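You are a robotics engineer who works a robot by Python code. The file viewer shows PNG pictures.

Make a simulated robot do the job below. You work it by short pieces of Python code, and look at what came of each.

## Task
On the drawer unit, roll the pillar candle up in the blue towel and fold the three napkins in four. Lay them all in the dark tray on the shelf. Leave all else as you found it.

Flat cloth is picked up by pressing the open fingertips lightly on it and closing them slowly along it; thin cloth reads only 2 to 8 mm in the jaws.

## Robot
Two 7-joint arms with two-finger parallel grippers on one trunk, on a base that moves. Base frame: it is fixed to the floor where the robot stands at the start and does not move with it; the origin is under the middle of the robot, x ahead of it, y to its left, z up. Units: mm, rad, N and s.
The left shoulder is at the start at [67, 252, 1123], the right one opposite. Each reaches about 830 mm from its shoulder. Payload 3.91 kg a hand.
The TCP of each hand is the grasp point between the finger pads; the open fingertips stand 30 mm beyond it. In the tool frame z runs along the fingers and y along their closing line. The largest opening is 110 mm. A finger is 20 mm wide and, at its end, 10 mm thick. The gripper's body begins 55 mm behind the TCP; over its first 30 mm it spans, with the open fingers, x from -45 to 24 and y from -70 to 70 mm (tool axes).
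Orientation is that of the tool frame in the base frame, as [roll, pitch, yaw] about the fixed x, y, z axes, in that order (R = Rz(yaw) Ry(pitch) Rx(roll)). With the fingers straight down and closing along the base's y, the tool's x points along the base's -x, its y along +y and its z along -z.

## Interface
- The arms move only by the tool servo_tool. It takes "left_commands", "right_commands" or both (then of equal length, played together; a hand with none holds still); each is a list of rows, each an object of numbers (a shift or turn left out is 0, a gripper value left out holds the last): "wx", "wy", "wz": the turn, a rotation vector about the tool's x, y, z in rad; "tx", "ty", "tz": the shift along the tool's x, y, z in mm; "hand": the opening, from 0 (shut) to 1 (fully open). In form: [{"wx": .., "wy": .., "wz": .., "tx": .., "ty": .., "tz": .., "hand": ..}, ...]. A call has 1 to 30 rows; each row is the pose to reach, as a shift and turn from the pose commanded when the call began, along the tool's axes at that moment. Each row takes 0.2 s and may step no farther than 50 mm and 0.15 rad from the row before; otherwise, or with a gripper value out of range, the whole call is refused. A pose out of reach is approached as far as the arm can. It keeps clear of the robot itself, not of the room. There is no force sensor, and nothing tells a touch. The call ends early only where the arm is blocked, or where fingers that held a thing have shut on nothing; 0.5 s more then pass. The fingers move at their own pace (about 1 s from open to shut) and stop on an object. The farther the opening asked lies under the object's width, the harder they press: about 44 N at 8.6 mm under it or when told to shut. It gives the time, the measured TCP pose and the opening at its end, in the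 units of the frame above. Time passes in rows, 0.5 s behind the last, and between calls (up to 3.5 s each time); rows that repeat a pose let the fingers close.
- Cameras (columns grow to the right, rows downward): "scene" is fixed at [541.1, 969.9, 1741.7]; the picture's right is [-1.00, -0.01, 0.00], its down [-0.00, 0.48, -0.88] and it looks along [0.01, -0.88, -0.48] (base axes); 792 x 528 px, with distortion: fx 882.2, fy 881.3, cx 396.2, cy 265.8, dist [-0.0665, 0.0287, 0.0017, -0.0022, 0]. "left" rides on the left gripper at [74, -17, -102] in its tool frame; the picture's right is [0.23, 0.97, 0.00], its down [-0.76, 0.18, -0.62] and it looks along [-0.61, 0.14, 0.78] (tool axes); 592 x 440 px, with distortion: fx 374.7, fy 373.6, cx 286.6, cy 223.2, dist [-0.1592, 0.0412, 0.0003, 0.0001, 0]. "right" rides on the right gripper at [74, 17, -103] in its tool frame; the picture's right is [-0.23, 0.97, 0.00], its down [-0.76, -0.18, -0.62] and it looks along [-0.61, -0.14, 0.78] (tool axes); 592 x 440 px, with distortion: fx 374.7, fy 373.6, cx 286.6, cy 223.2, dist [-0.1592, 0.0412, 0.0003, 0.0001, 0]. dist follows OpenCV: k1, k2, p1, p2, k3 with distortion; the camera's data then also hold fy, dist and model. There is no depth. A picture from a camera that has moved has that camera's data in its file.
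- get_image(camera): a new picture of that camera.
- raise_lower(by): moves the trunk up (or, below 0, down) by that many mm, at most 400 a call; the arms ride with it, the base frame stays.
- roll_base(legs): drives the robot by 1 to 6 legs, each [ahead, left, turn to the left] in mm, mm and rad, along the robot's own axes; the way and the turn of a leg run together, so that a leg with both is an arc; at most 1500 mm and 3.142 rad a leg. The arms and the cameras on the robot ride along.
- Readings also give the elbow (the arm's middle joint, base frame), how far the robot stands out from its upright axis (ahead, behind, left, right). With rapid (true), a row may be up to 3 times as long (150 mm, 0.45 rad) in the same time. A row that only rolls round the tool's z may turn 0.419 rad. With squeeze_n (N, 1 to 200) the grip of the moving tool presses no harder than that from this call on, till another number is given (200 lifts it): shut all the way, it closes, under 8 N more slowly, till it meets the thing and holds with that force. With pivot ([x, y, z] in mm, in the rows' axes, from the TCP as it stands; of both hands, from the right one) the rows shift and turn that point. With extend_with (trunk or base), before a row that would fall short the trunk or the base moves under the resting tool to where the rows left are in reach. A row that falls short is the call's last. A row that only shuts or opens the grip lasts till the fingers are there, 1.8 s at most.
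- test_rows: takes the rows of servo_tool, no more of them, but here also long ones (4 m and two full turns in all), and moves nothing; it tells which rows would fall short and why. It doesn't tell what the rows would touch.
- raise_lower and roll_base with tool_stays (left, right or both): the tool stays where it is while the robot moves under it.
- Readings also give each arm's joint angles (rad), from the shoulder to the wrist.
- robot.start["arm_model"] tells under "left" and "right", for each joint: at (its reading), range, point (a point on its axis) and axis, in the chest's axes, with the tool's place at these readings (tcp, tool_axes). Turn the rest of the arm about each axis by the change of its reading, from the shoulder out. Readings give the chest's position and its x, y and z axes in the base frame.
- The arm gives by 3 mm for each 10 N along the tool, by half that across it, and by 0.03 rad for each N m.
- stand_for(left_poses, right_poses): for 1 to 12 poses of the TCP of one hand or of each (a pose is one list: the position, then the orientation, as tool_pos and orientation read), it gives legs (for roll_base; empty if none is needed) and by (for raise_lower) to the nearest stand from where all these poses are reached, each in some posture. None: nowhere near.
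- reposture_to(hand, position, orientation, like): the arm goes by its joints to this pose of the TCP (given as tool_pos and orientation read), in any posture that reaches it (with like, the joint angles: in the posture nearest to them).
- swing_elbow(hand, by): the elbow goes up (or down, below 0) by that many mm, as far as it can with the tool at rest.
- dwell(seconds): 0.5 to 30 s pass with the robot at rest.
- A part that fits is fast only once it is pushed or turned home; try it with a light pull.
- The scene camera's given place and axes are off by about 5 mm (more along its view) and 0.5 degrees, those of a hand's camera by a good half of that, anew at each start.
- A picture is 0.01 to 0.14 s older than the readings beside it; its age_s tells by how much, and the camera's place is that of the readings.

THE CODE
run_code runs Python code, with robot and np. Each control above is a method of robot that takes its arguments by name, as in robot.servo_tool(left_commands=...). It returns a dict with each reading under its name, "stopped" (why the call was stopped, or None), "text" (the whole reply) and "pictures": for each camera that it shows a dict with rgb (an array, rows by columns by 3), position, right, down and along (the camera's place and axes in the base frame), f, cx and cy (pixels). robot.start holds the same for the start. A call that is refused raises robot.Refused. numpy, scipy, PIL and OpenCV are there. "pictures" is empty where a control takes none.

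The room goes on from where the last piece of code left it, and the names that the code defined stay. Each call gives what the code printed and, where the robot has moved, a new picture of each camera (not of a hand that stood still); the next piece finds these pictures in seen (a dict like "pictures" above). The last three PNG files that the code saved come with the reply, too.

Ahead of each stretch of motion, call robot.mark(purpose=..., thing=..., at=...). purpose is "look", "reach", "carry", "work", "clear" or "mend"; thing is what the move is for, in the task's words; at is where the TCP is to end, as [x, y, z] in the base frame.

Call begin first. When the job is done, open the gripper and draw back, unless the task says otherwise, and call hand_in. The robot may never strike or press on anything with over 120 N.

Request:
begin()

```text
The code runs in /workdir/runs/start0.
clock: 0.0
left_tool_pos: [456.8, 161.1, 1324.9]
left_orientation: [3.133, 0.002, 3.138]
left_width: 109.9
left_joint angles: [2.95, 0.407, -1.758, 1.213, -0.848, 2.014, -2.251]
left_elbow: [269.9, 356.0, 1366.9]
right_tool_pos: [349.6, -115.7, 1290.4]
right_orientation: [3.142, -0.004, -3.14]
right_width: 109.9
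right_joint angles: [2.773, 0.48, -1.319, 1.662, -0.808, 2.011, -1.696]
right_elbow: [295.1, -379.9, 1331.0]
trunk travel left (down, up): [-387.0, 127.0]
robot x, y, heading: [-0.1, 0.4, -0.002]
stands out: [510.0, 300.0, 430.0, 450.0]
chest position: [48.9, 0.1, 1132.6]
chest axes: [[0.8834, 0.0, -0.4686], [0.0, 1.0, 0.0], [0.4686, 0.0, 0.8834]]
at 0 s; pictures: scene, right, left
```

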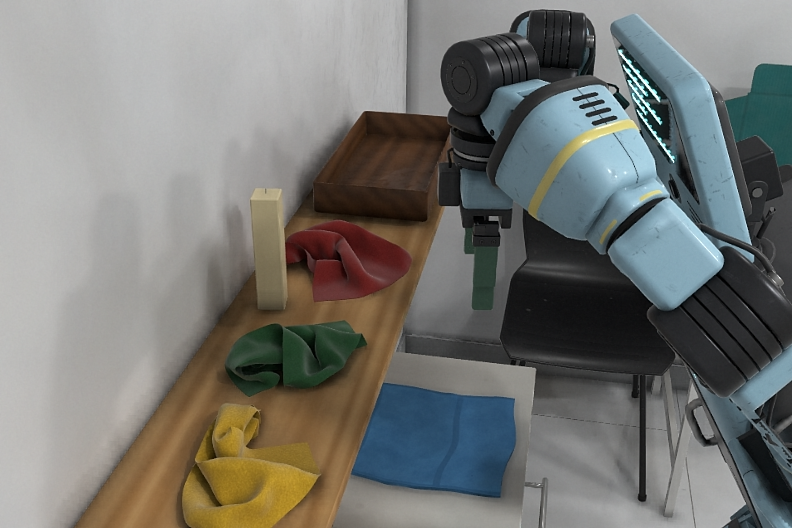

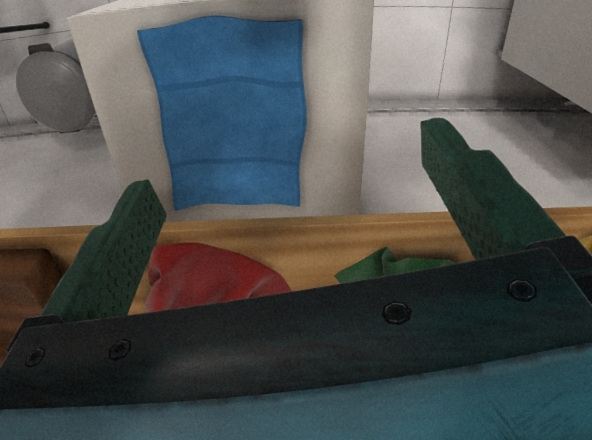

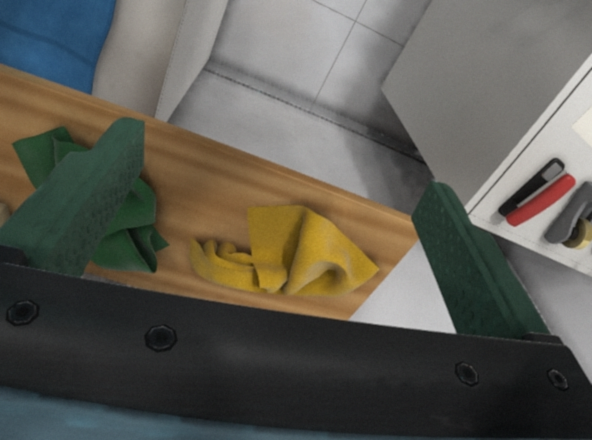

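```python
import numpy as np, cv2, os, json
from PIL import Image
s=robot.start
for k,v in s.items():
    if k=='pictures':
        for c,p in v.items():
            print(c,{kk:(vv if kk!='rgb' else vv.shape) for kk,vv in p.items()})
    else: print(k,v)
print(os.getcwd(), os.listdir('.'))
print([m for m in dir(robot) if not m.startswith('_')])
for c,p in s['pictures'].items():
    Image.fromarray(p['rgb']).resize((p['rgb'].shape[1]*2,p['rgb'].shape[0]*2),Image.LANCZOS).save(f'{c}2.png')
```

```text
stopped None
text clock: 0.0
left_tool_pos: [456.8, 161.1, 1324.9]
left_orientation: [3.133, 0.002, 3.138]
left_width: 109.9
left_joint angles: [2.95, 0.407, -1.758, 1.213, -0.848, 2.014, -2.251]
left_elbow: [269.9, 356.0, 1366.9]
right_tool_pos: [349.6, -115.7, 1290.4]
right_orientation: [3.142, -0.004, -3.14]
right_width: 109.9
right_joint angles: [2.773, 0.48, -1.319, 1.662, -0.808, 2.011, -1.696]
right_elbow: [295.1, -379.9, 1331.0]
trunk travel left (down, up): [-387.0, 127.0]
robot x, y, heading: [-0.1, 0.4, -0.002]
stands out: [510.0, 300.0, 430.0, 450.0]
chest position: [48.9, 0.1, 1132.6]
chest axes: [[0.8834, 0.0, -0.4686], [0.0, 1.0, 0.0], [0.4686, 0.0, 0.8834]]
clock 0.0
left_tool_pos [456.8, 161.1, 1324.9]
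left_orientation [3.133, 0.002, 3.138]
left_width 109.9
left_joint angles [2.95, 0.407, -1.758, 1.213, -0.848, 2.014, -2.251]
left_elbow [269.9, 356.0, 1366.9]
right_tool_pos [349.6, -115.7, 1290.4]
right_orientation [3.142, -0.004, -3.14]
right_width 109.9
right_joint angles [2.773, 0.48, -1.319, 1.662, -0.808, 2.011, -1.696]
right_elbow [295.1, -379.9, 1331.0]
trunk travel left (down, up) [-387.0, 127.0]
robot x, y, heading [-0.1, 0.4, -0.002]
stands out [510.0, 300.0, 430.0, 450.0]
chest position [48.9, 0.1, 1132.6]
chest axes [[0.8834, 0.0, -0.4686], [0.0, 1.0, 0.0], [0.4686, 0.0, 0.8834]]
scene {'position': array([ 541.1,  969.9, 1741.7]), 'right': array([-1.    , -0.0072,  0.    ]), 'down': array([-0.0034,  0.477 , -0.8789]), 'along': array([ 0.0063, -0.8789, -0.477 ]), 'f': 882.2, 'cx': 396.2, 'cy': 265.8, 'fy': 881.3, 'dist': array([-0.0665,  0.0287,  0.0017, -0.0022,  0.    ]), 'model': 'radial', 'age_s': 0.027, 'rgb': (528, 792, 3)}
right {'position': array([ 276. ,  -99. , 1392.9]), 'right': array([ 0.2264,  0.9741, -0.0018]), 'down': array([ 0.7636, -0.1763,  0.6212]), 'along': array([ 0.6048, -0.142 , -0.7836]), 'f': 374.7, 'cx': 286.6, 'cy': 223.2, 'fy': 373.6, 'dist': array([-1.592e-01,  4.120e-02,  3.000e-04,  1.000e-04,  0.000e+00]), 'model': 'radial', 'age_s': 0.042, 'rgb': (440, 592, 3)}
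left {'position': array([ 381.8,  144.1, 1427.6]), 'right': array([-0.2237,  0.9747,  0.0065]), 'down': array([0.7609, 0.1705, 0.6261]), 'along': array([ 0.609 ,  0.145 , -0.7798]), 'f': 374.7, 'cx': 286.6, 'cy': 223.2, 'fy': 373.6, 'dist': array([-1.592e-01,  4.120e-02,  3.000e-04,  1.000e-04,  0.000e+00]), 'model': 'radial', 'age_s': 0.03, 'rgb': (440, 592, 3)}
arm_model {'left': {'at': [2.94908, 0.40631, -1.75702, 1.21353, -0.84806, 2.01359, -2.25182], 'range': [[-1.15192, 2.96706], [-0.40143, 2.56563], [-2.56563, 2.56563], [0.03491, 2.51327], [-2.86234, 2.86234], [-2.00713, 2.00713], [-3.00197, 3.00197]], 'point': [[20.0, 182.0, 0.0], [20.0, 252.0, 0.0], [37.6, 291.5, 90.0], [86.2, 356.5, 310.4], [118.1, 307.5, 395.0], [181.0, 159.7, 528.5], [206.9, 160.1, 480.0]], 'axis': [[0.0, -1.0, 0.0], [-0.9815, 0.0, 0.1914], [-0.1758, -0.3952, -0.9016], [0.9505, 0.1701, -0.2599], [-0.3014, 0.7075, -0.6392], [0.6851, 0.627, 0.3709], [-0.4701, -0.0084, 0.8826]], 'slides': [False, False, False, False, False, False, False], 'tcp': [270.4, 161.3, 360.8], 'tool_axes': [[-0.8826, 0.0034, -0.4701], [-0.001, 1.0, 0.009], [0.4701, 0.0084, -0.8826]]}, 'right': {'at': [2.77263, 0.48049, -1.32017, 1.66225, -0.80879, 2.01062, -1.69646], 'range': [[-1.15192, 2.96706], [-0.40143, 2.56563], [-2.56563, 2.56563], [0.03491, 2.51327], [-2.86234, 2.86234], [-2.00713, 2.00713], [-3.00197, 3.00197]], 'point': [[20.0, -182.0, 0.0], [20.0, -252.0, 0.0], [51.9, -298.1, 82.6], [124.4, -380.0, 290.5], [124.0, -303.2, 358.8], [103.4, -115.7, 448.4], [129.0, -115.7, 399.8]], 'axis': [[0.0, -1.0, 0.0], [0.9327, 0.0, -0.3607], [0.3199, -0.4621, 0.8271], [-0.9449, -0.2199, 0.2426], [-0.0987, 0.8978, 0.4293], [-0.8781, 0.1243, -0.462], [0.4656, 0.0002, -0.885]], 'slides': [False, False, False, False, False, False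, False], 'tcp': [191.9, -115.7, 280.3], 'tool_axes': [[-0.885, -0.0009, -0.4656], [-0.0009, 1.0, -0.0003], [0.4656, 0.0002, -0.885]]}}
/workdir/runs/start0 ['now.json', '.link', '.new', '.mark', '.shown', 'printed.txt', 'pics']
['Refused', 'start']
at 0 s; pictures: scene2.png, right2.png, left2.png
```

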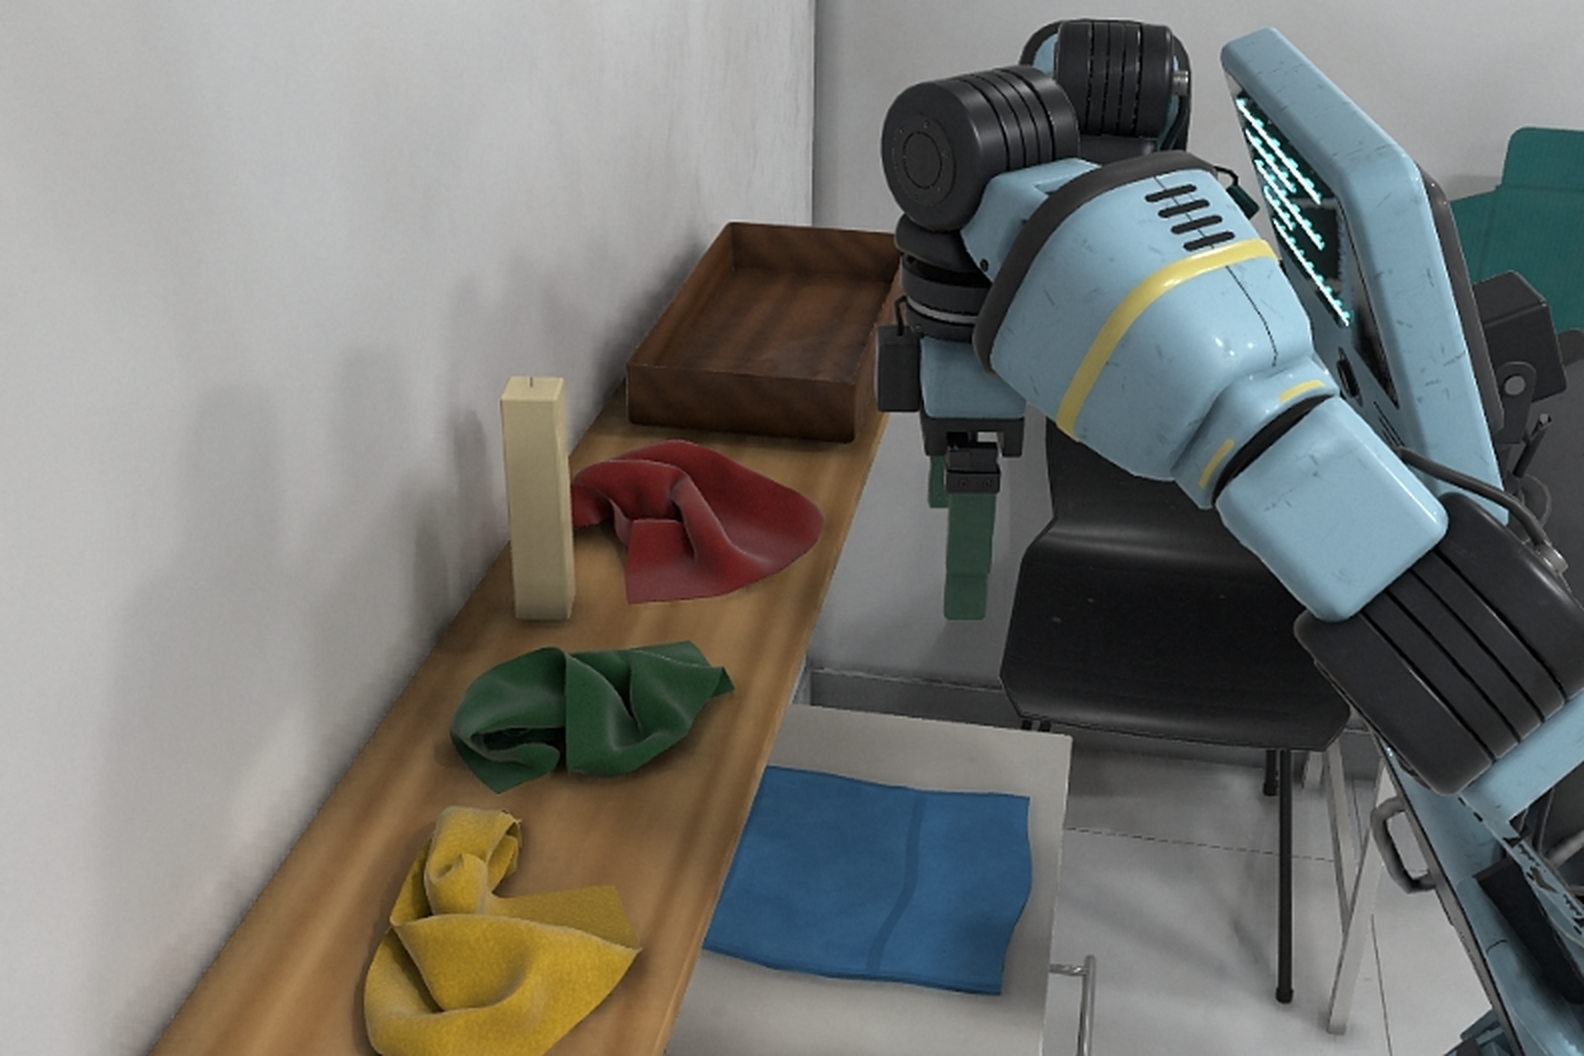

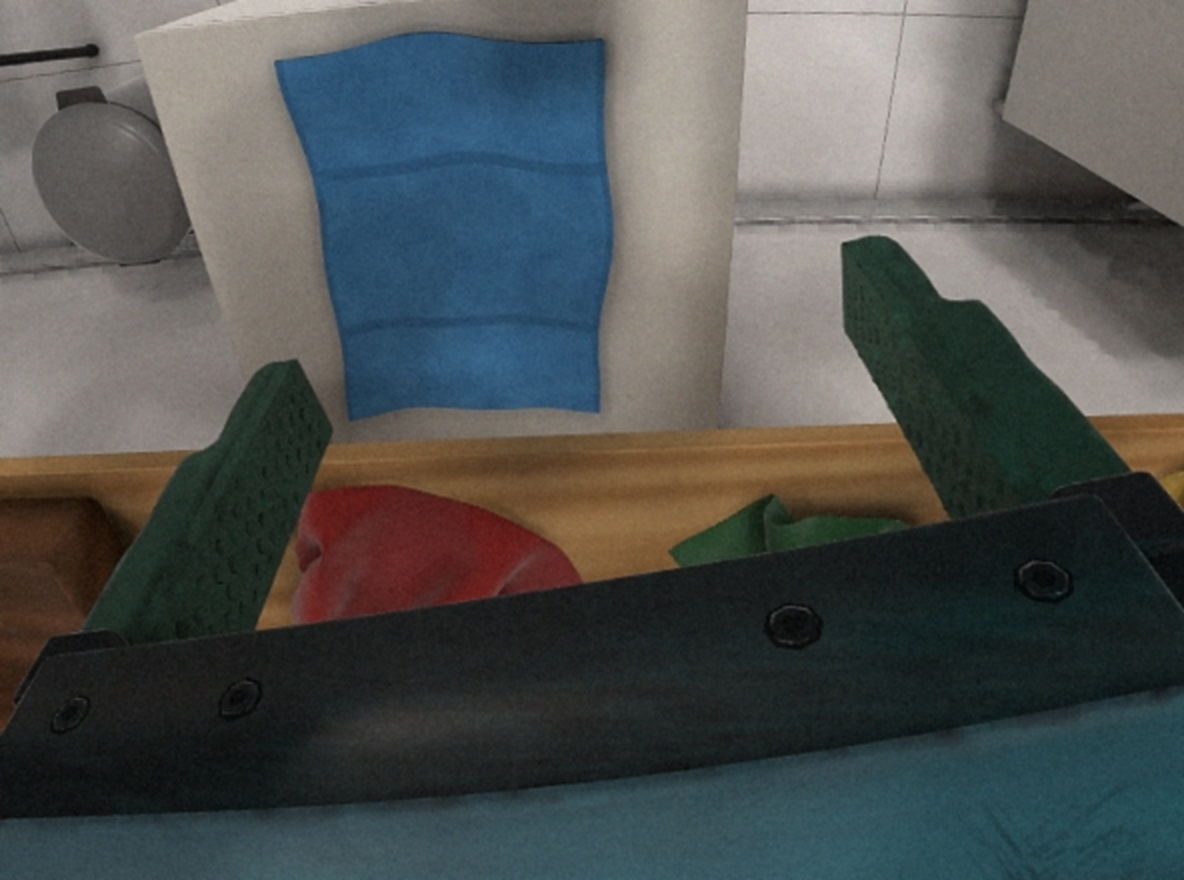

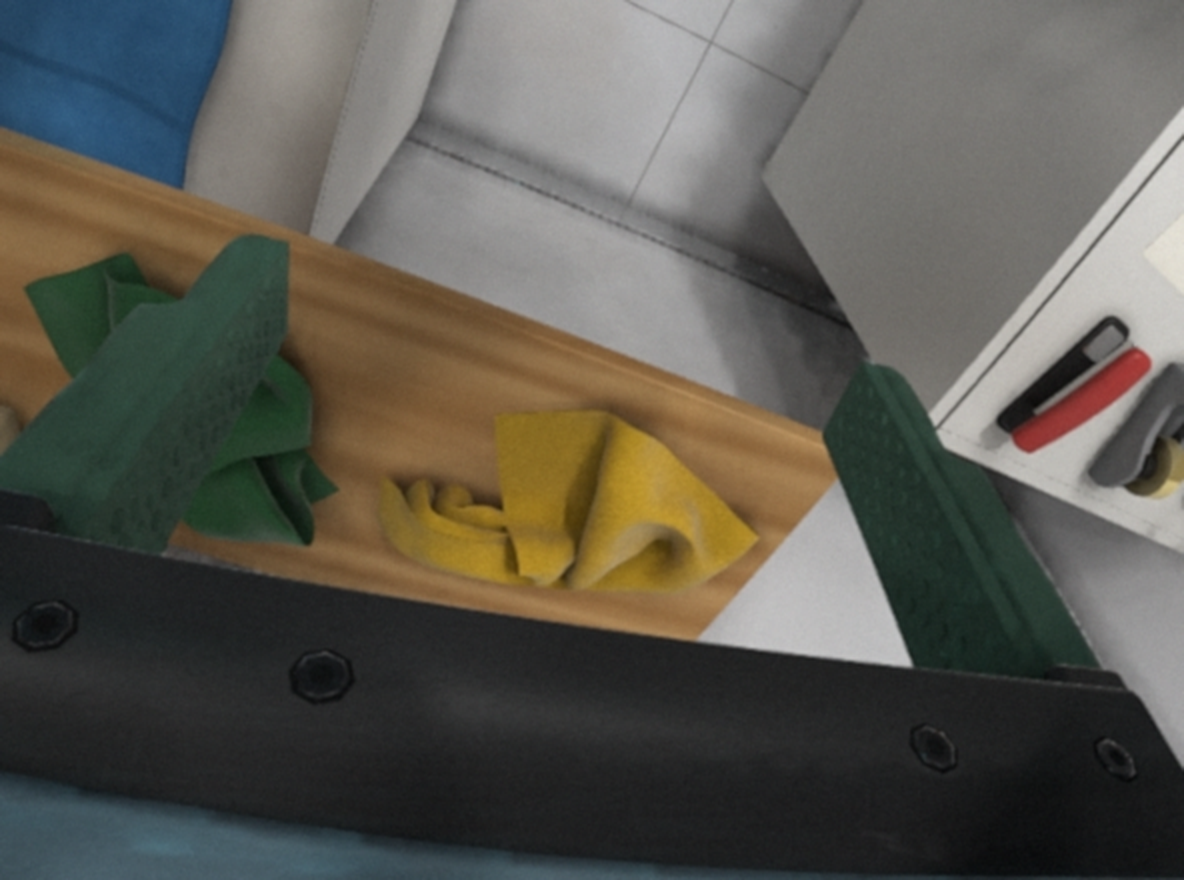

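```python
from scipy.spatial.transform import Rotation as Rot
def KD(p):
    return np.array([[p['f'],0,p['cx']],[0,p.get('fy',p['f']),p['cy']],[0,0,1.]]), np.array(p['dist'],float)
def Rc(p):
    R=np.stack([p['right'],p['down'],p['along']],1).astype(float)
    u,_,vt=np.linalg.svd(R); return u@vt
def ray(p,uv):
    K,D=KD(p)
    x=cv2.undistortPointsIter(np.array(uv,float).reshape(-1,1,2),K,D,None,None,(cv2.TERM_CRITERIA_COUNT|cv2.TERM_CRITERIA_EPS,50,1e-9)).reshape(-1,2)
    d=np.c_[x,np.ones(len(x))]@Rc(p).T
    d/=np.linalg.norm(d,axis=1,keepdims=True)
    return d[0] if np.ndim(uv)==1 else d
def onz(p,uv,z):
    d=ray(p,uv); o=np.array(p['position'],float)
    return o+d*((z-o[2])/d[...,2])[...,None]
def proj(p,P):
    K,D=KD(p); P=np.array(P,float); q=(P.reshape(-1,3)-p['position'])@Rc(p)
    x=q[:,0]/q[:,2]; y=q[:,1]/q[:,2]; r2=x*x+y*y
    k1,k2,p1,p2,k3=D
    c=1+k1*r2+k2*r2*r2+k3*r2**3
    xd=x*c+2*p1*x*y+p2*(r2+2*x*x); yd=y*c+p1*(r2+2*y*y)+2*p2*x*y
    o=np.c_[K[0,0]*xd+K[0,2],K[1,1]*yd+K[1,2]]
    o[(q[:,2]<=1)|(r2>2.5)]=-1e4
    return o[0] if P.ndim==1 else o
def tri(*obs):
    A=np.zeros((3,3)); b=np.zeros(3); rs=[]
    for p,uv in obs:
        d=ray(p,uv); M=np.eye(3)-np.outer(d,d); A+=M; b+=M@p['position']; rs.append((M,np.array(p['position'])))
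    X=np.linalg.solve(A,b)
    return X.round(1),[round(float(np.linalg.norm(M@(X-o))),1) for M,o in rs]
P0=s['pictures']; S0,R0,L0=P0['scene'],P0['right'],P0['left']
h=lambda u,v:((u+.5)/2-.5,(v+.5)/2-.5)
print('towel near right',tri((S0,h(1030,797)),(R0,h(276,61))))
print('towel near left',tri((S0,h(1001,993)),(R0,h(604,40))))
print('unit corner',tri((S0,h(1072,737)),(R0,h(136,36))))
print('yellow',tri((S0,h(616,886)),(L0,h(497,416))))
print('yellow',tri((S0,h(640,950)),(L0,h(610,412))))
print('green',tri((S0,h(692,641)),(L0,h(26,287)),(R0,h(670,552))))
print('green',tri((S0,h(734,688)),(L0,h(130,254)),(R0,h(772,494))))
print('green',tri((S0,h(500,793)),(L0,h(338,491))))
```

```text
towel near right (array([ 326.5, -368.9,  731.6]), [0.8, 0.8])
towel near left (array([379.2, -99.2, 738.1]), [1.3, 1.3])
unit corner (array([ 270.8, -486.3,  718.1]), [0.4, 0.4])
yellow (array([ 650.8,  161.2, 1066. ]), [0.2, 0.2])
yellow (array([ 630.1,  224.7, 1072.6]), [1.1, 1.1])
green (array([ 622. , -118.9, 1063.7]), [2.9, 3.2, 3.4])
green (array([ 588.5,  -52.4, 1064.8]), [1.1, 2.1, 1.7])
green (array([ 734. ,   68.6, 1064.8]), [1.4, 1.4])
at 0 s; pictures: none, as the robot has not moved
```

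```python
def ortho(p,z,xr,yr,sc=1.0,grid=50,name=None):
    # top view: up = +x, left = +y
    xs=np.arange(xr[1],xr[0],-1/sc); ys=np.arange(yr[1],yr[0],-1/sc)
    Y,X=np.meshgrid(ys,xs)
    uv=proj(p,np.c_[X.ravel(),Y.ravel(),np.full(X.size,z)]).astype(np.float32).reshape(X.shape+(2,))
    im=cv2.remap(np.ascontiguousarray(p['rgb']),uv[...,0],uv[...,1],cv2.INTER_CUBIC)
    if grid:
        ov=im.copy()
        for x in range(int(np.ceil(xr[0]/grid)*grid),int(xr[1]),grid):
            r=int(round((xr[1]-x)*sc)); cv2.line(ov,(0,r),(im.shape[1],r),(255,255,255),1)
        for y in range(int(np.ceil(yr[0]/grid)*grid),int(yr[1]),grid):
            c=int(round((yr[1]-y)*sc)); cv2.line(ov,(c,0),(c,im.shape[0]),(255,255,255),1)
        im=cv2.addWeighted(im,.75,ov,.25,0)
        for x in range(int(np.ceil(xr[0]/grid)*grid),int(xr[1]),grid):
            r=int(round((xr[1]-x)*sc)); cv2.putText(im,str(x),(2,r-2),0,.4,(255,0,255),1)
        for y in range(int(np.ceil(yr[0]/grid)*grid),int(yr[1]),grid):
            c=int(round((yr[1]-y)*sc)); cv2.putText(im,str(y),(c+2,12),0,.4,(255,0,255),1)
    if name: Image.fromarray(im).save(name)
    return im
ortho(R0,728,(200,900),(-650,150),1.4,name='a.png')
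ortho(S0,728,(200,900),(-650,150),1.4,name='b.png')
ortho(S0,1061,(400,950),(-900,400),1.2,name='c.png');
```

```text
at 0 s; pictures: a.png, b.png, c.png
```

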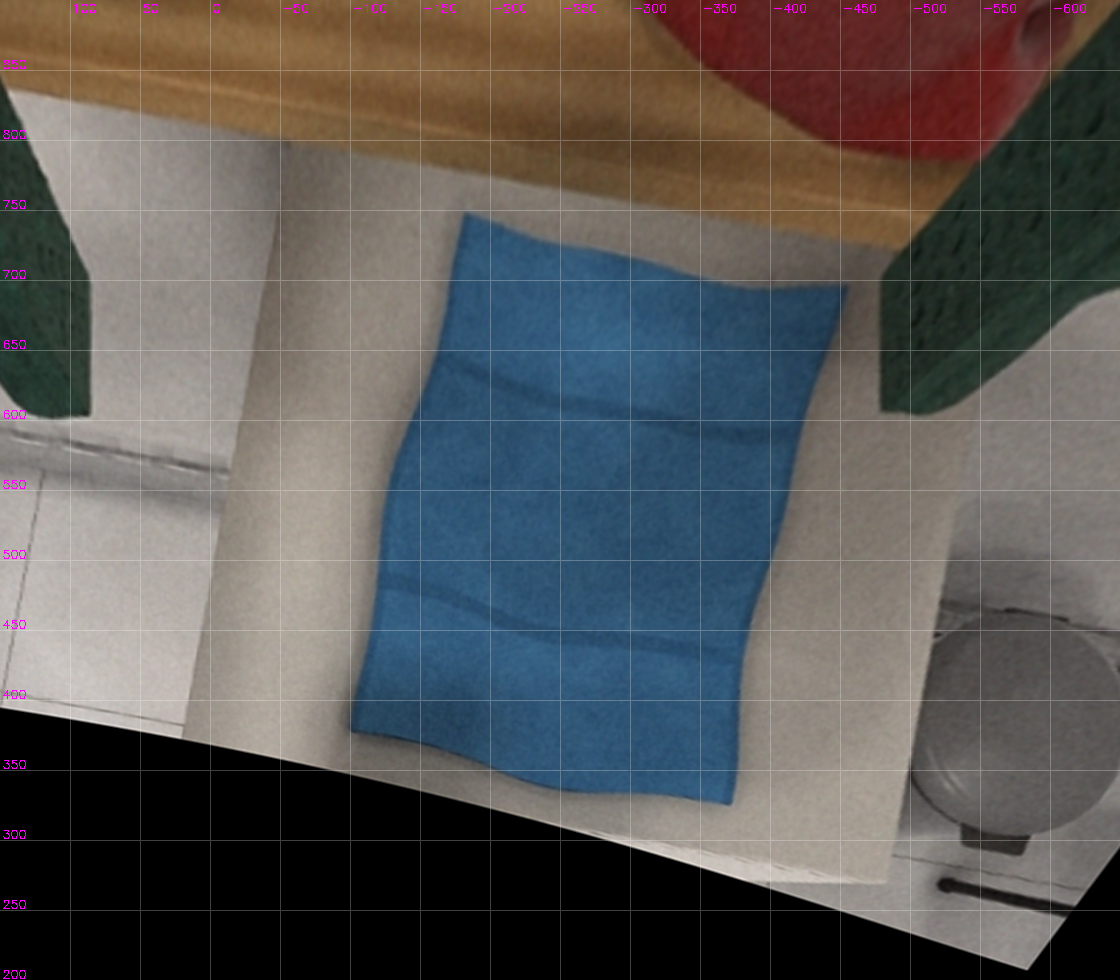

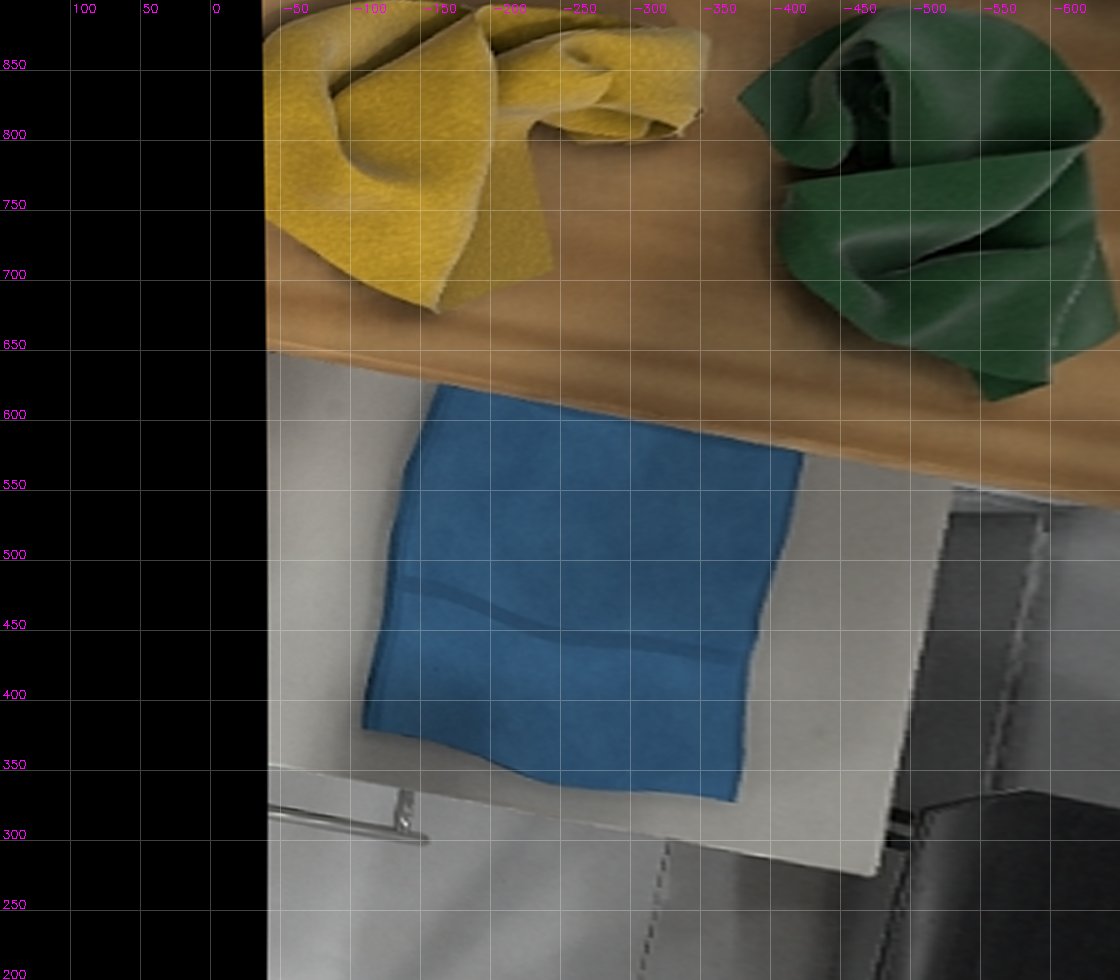

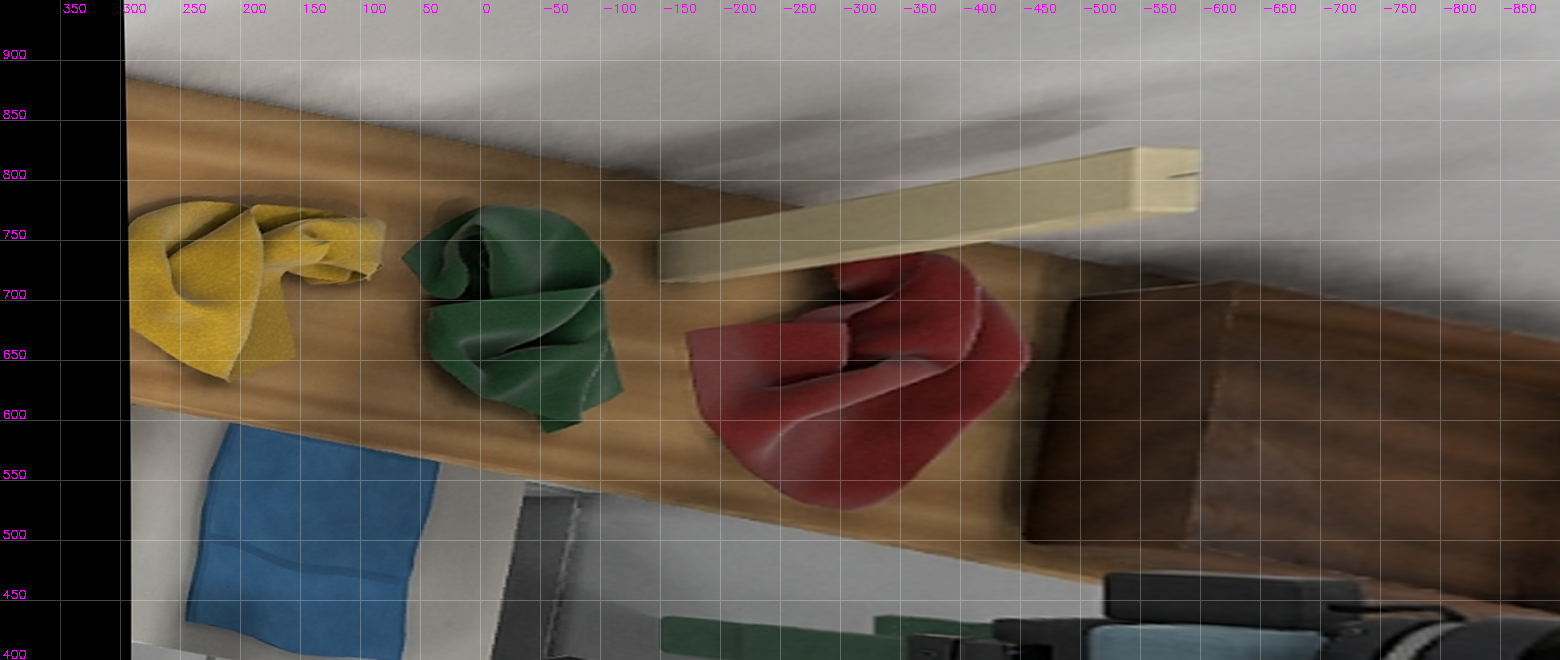

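```python
a=onz(S0,[h(667,1050),h(890,410)],1061); print(a); d=a[0]-a[1]; print(np.degrees(np.arctan2(d[0],d[1])))
a=onz(S0,[h(150,1054),h(622,390)],1061); print(a); d=a[0]-a[1]; print(np.degrees(np.arctan2(d[0],d[1])))
a=onz(R0,[h(747,2),h(720,425)],725); print(a); d=a[1]-a[0]; print(np.degrees(np.arctan2(d[1],d[0])))
TH=np.radians(-10.4)
RW=Rot.from_euler('z',TH).as_matrix()   # wall frame -> base
W=lambda P: np.array(P,float)@RW
B=lambda P: np.array(P,float)@RW.T
np.set_printoptions(suppress=True,precision=1,linewidth=160)
print('shelf front',W(onz(S0,[h(667,1050),h(890,410)],1061)))
print('wall',W(onz(S0,[h(150,1054),h(622,390)],1061)))
print('tray bottom',W(onz(S0,[h(629,423),h(853,441)],1061)))
for z in (1110,1120,1130): print('tray top',z,W(onz(S0,[h(627,365),h(856,384),h(729,222),h(895,233)],z))[:,:2].ravel())
print('candle base',onz(S0,[h(516,618),h(570,619),h(575,596)],1061))
for z in (1230,1240,1250): print('candle top',z,onz(S0,[h(501,400),h(556,401),h(564,378),h(510,376)],z)[:,:2].ravel())
print('chair leg',W(onz(S0,[h(1285,1000),h(1272,793),h(1337,1030)],0)))
print('chair seat',W(onz(S0,[h(1003,690),h(1325,750)],450)))
print('unit corner floor', W(onz(L0,[h(410,138)],70)))
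print('left cabinet',W(onz(L0,[h(765,180),h(850,325)],0)))
for c,box in (('scene',(220,90,470,330)),):
    im=Image.fromarray(P0[c]['rgb']).crop(box); im.resize((im.width*5,im.height*5),Image.BICUBIC).save('a.png')
im=Image.fromarray(S0['rgb']).crop((160,300,400,528)); im.resize((im.width*5,im.height*5),Image.BICUBIC).save('b.png')
```

```text
[[ 612.08591959  287.94841669 1061.        ]
 [ 461.66173608 -522.82582234 1061.        ]]
10.510661852060895
[[ 884.46665868  294.82975585 1061.        ]
 [ 714.60321284 -566.80412375 1061.        ]]
11.152343119591295
[[374.49990788  20.67231244 725.        ]
 [797.71349443 -53.60020548 725.        ]]
-9.953847154400687
shelf front [[ 550.1  393.7 1061. ]
 [ 548.5 -430.9 1061. ]]
wall [[ 816.7  449.6 1061. ]
 [ 805.2 -428.5 1061. ]]
tray bottom [[ 778.7 -357.8 1061. ]
 [ 571.7 -358.4 1061. ]]
tray top 1110 [ 783.7 -377.1  572.2 -373.7  781.5 -791.2  594.5 -789.2]
tray top 1120 [ 777.  -354.5  568.8 -351.1  774.7 -762.1  590.7 -760. ]
tray top 1130 [ 770.2 -331.9  565.4 -328.5  768.  -732.9  587.  -730.9]
candle base [[ 754.8 -149.  1061. ]
 [ 714.4 -147.9 1061. ]
 [ 714.6 -181.5 1061. ]]
candle top 1230 [ 755.5 -167.5  716.4 -165.9  715.7 -206.6  755.5 -210.1]
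candle top 1240 [ 751.3 -145.3  712.9 -143.7  712.2 -183.6  751.3 -187.1]
candle top 1250 [ 747.1 -123.1  709.5 -121.5  708.8 -160.6  747.1 -164. ]
chair leg [[   24.4  -881.6     0. ]
 [   21.2 -1369.2     0. ]
 [  -43.6  -834.3     0. ]]
chair seat [[ 449.2 -908.9  450. ]
 [  37.6 -847.5  450. ]]
unit corner floor [[808.6  99.2  70. ]]
left cabinet [[ 638.1  751.2    0. ]
 [ 839.4 1099.1    0. ]]
at 0 s; pictures: a.png, b.png
```

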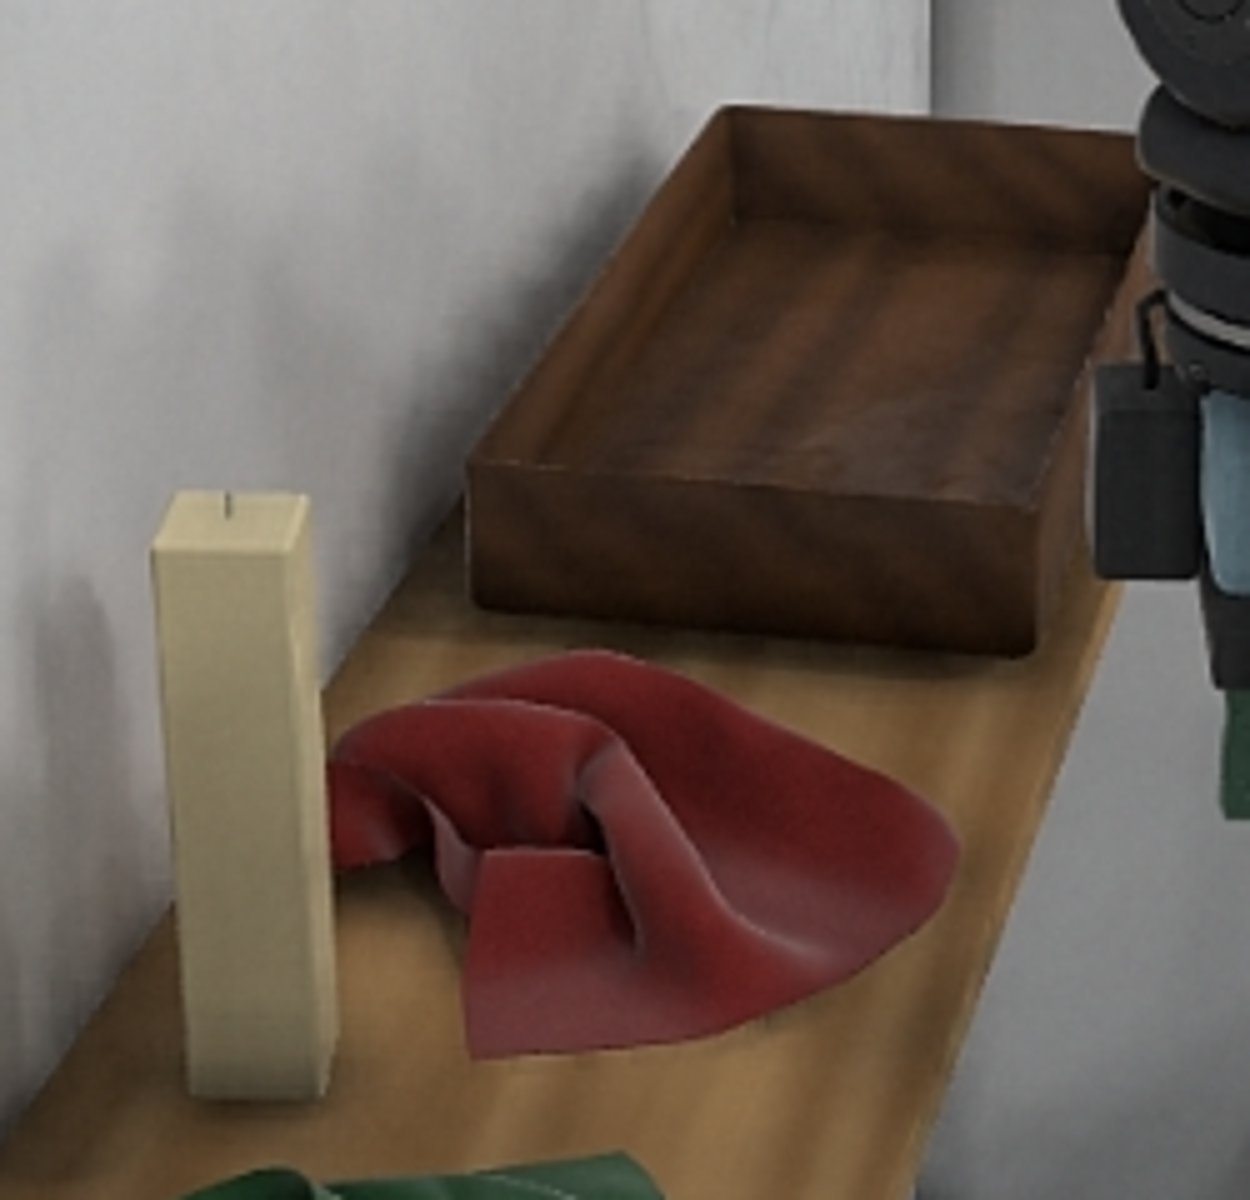

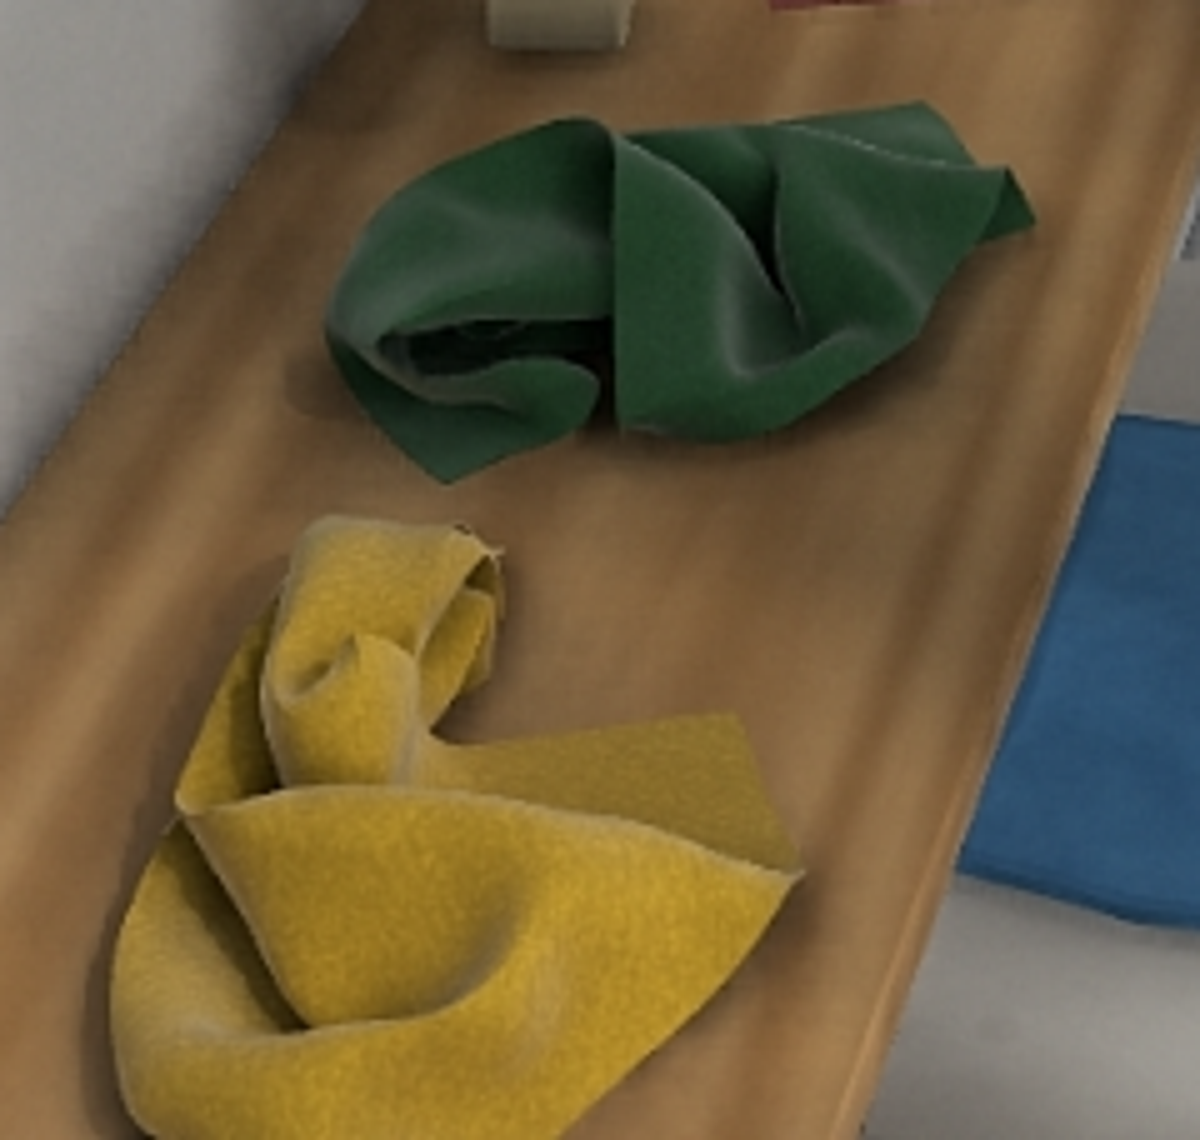

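```python
AM=s['arm_model']
def fk_chest(side,q):
    m=AM[side]; R=np.eye(3); t=np.zeros(3); pts=[]; axs=[]
    for i in range(7):
        p=np.array(m['point'][i]); a=np.array(m['axis'][i]); a=a/np.linalg.norm(a)
        pts.append(R@p+t); axs.append(R@a)
        Ri=Rot.from_rotvec(a*(q[i]-m['at'][i])).as_matrix()
        t=R@(p-Ri@p)+t; R=R@Ri
    T=np.array(m['tool_axes']).T; u,_,vt=np.linalg.svd(T); T=u@vt
    return R@np.array(m['tcp'])+t, R@T, np.array(pts), np.array(axs)
def chest_of(r): return np.array(r['chest position']), np.array(r['chest axes']).T
def fk(side,q,ch):
    p,R,pts,axs=fk_chest(side,q); c,C=ch
    return C@p+c, C@R, pts@C.T+c, axs@C.T
ch0=chest_of(s)
im=cv2.resize(S0['rgb'],None,fx=2,fy=2,interpolation=cv2.INTER_CUBIC)
for side in ('left','right'):
    p,R,pts,axs=fk(side,s[side+'_joint angles'],ch0)
    print(side,p,Rot.from_matrix(R).as_euler('xyz').round(3).tolist()); print(pts); print(np.linalg.norm(np.diff(np.vstack([pts,p]),axis=0),axis=1))
    Q=np.vstack([pts,p,p+R@[0,0,30]]); uv=proj(S0,Q)*2+.5
    for i,x in enumerate(uv):
        cv2.circle(im,tuple(int(k) for k in x),5,(255,0,0) if side=='left' else (0,255,0),-1); cv2.putText(im,str(i+1),(int(x[0])+6,int(x[1])),0,.7,(255,255,0),2)
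    if side=='left':
        for yy in (-55,55):
            for zz in (30,-55):
                x=proj(S0,p+R@[0,yy,zz])*2+.5; cv2.circle(im,tuple(int(k) for k in x),3,(255,0,255),-1)
        x=proj(S0,L0['position'])*2+.5; cv2.circle(im,tuple(int(k) for k in x),6,(0,255,255),-1)
Image.fromarray(im).save('a.png')
for side in ('left','right'):
    p,R,pts,axs=fk_chest(side,np.zeros(7)); print(side,p); print(pts); print(axs.round(2)); print(R.round(2))
```

```text
left [ 456.9  161.9 1324.9] [3.133, 0.002, 3.141]
[[  66.6  182.1 1123.2]
 [  66.6  252.1 1123.2]
 [ 124.2  291.7 1194.5]
 [ 270.3  356.8 1366.5]
 [ 338.1  307.9 1426.4]
 [ 456.4  160.4 1515. ]
 [ 456.6  160.8 1460. ]]
[ 70.   99.8 234.9 102.8 208.9  55.  135.1]
right [ 349.4 -115.4 1290.7] [3.141, -0.003, -3.14]
[[  66.6 -181.9 1123.2]
 [  66.6 -251.9 1123.2]
 [ 133.5 -298.  1181.3]
 [ 294.9 -379.8 1331.1]
 [ 326.4 -303.  1391.7]
 [ 349.9 -115.5 1480.6]
 [ 349.8 -115.5 1425.7]]
[ 70.   99.8 234.9 102.8 208.8  54.9 135. ]
left [  19.8  252.2 -830.1]
[[  20.   182.     0. ]
 [  20.   252.     0. ]
 [  19.9  252.   -99.8]
 [  49.9  252.1 -332.8]
 [  19.9  252.1 -431.2]
 [  19.9  252.1 -640. ]
 [  19.8  252.1 -695. ]]
[[ 0. -1.  0.]
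 [ 1.  0. -0.]
 [ 0.  0.  1.]
 [-0. -1.  0.]
 [ 0.  0.  1.]
 [-0. -1.  0.]
 [ 0.  0.  1.]]
[[-1.  0. -0.]
 [ 0.  1. -0.]
 [ 0. -0. -1.]]
right [  20.1 -251.9 -829.9]
[[  20.  -182.     0. ]
 [  20.  -252.     0. ]
 [  20.  -252.   -99.8]
 [  50.  -251.9 -332.8]
 [  20.  -251.9 -431.1]
 [  20.1 -251.9 -640. ]
 [  20.1 -251.9 -694.9]]
[[ 0. -1.  0.]
 [-1.  0.  0.]
 [-0.  0. -1.]
 [ 0. -1. -0.]
 [-0.  0. -1.]
 [ 0. -1. -0.]
 [-0.  0. -1.]]
[[-1. -0. -0.]
 [-0.  1. -0.]
 [ 0. -0. -1.]]
at 0 s; pictures: a.png
```

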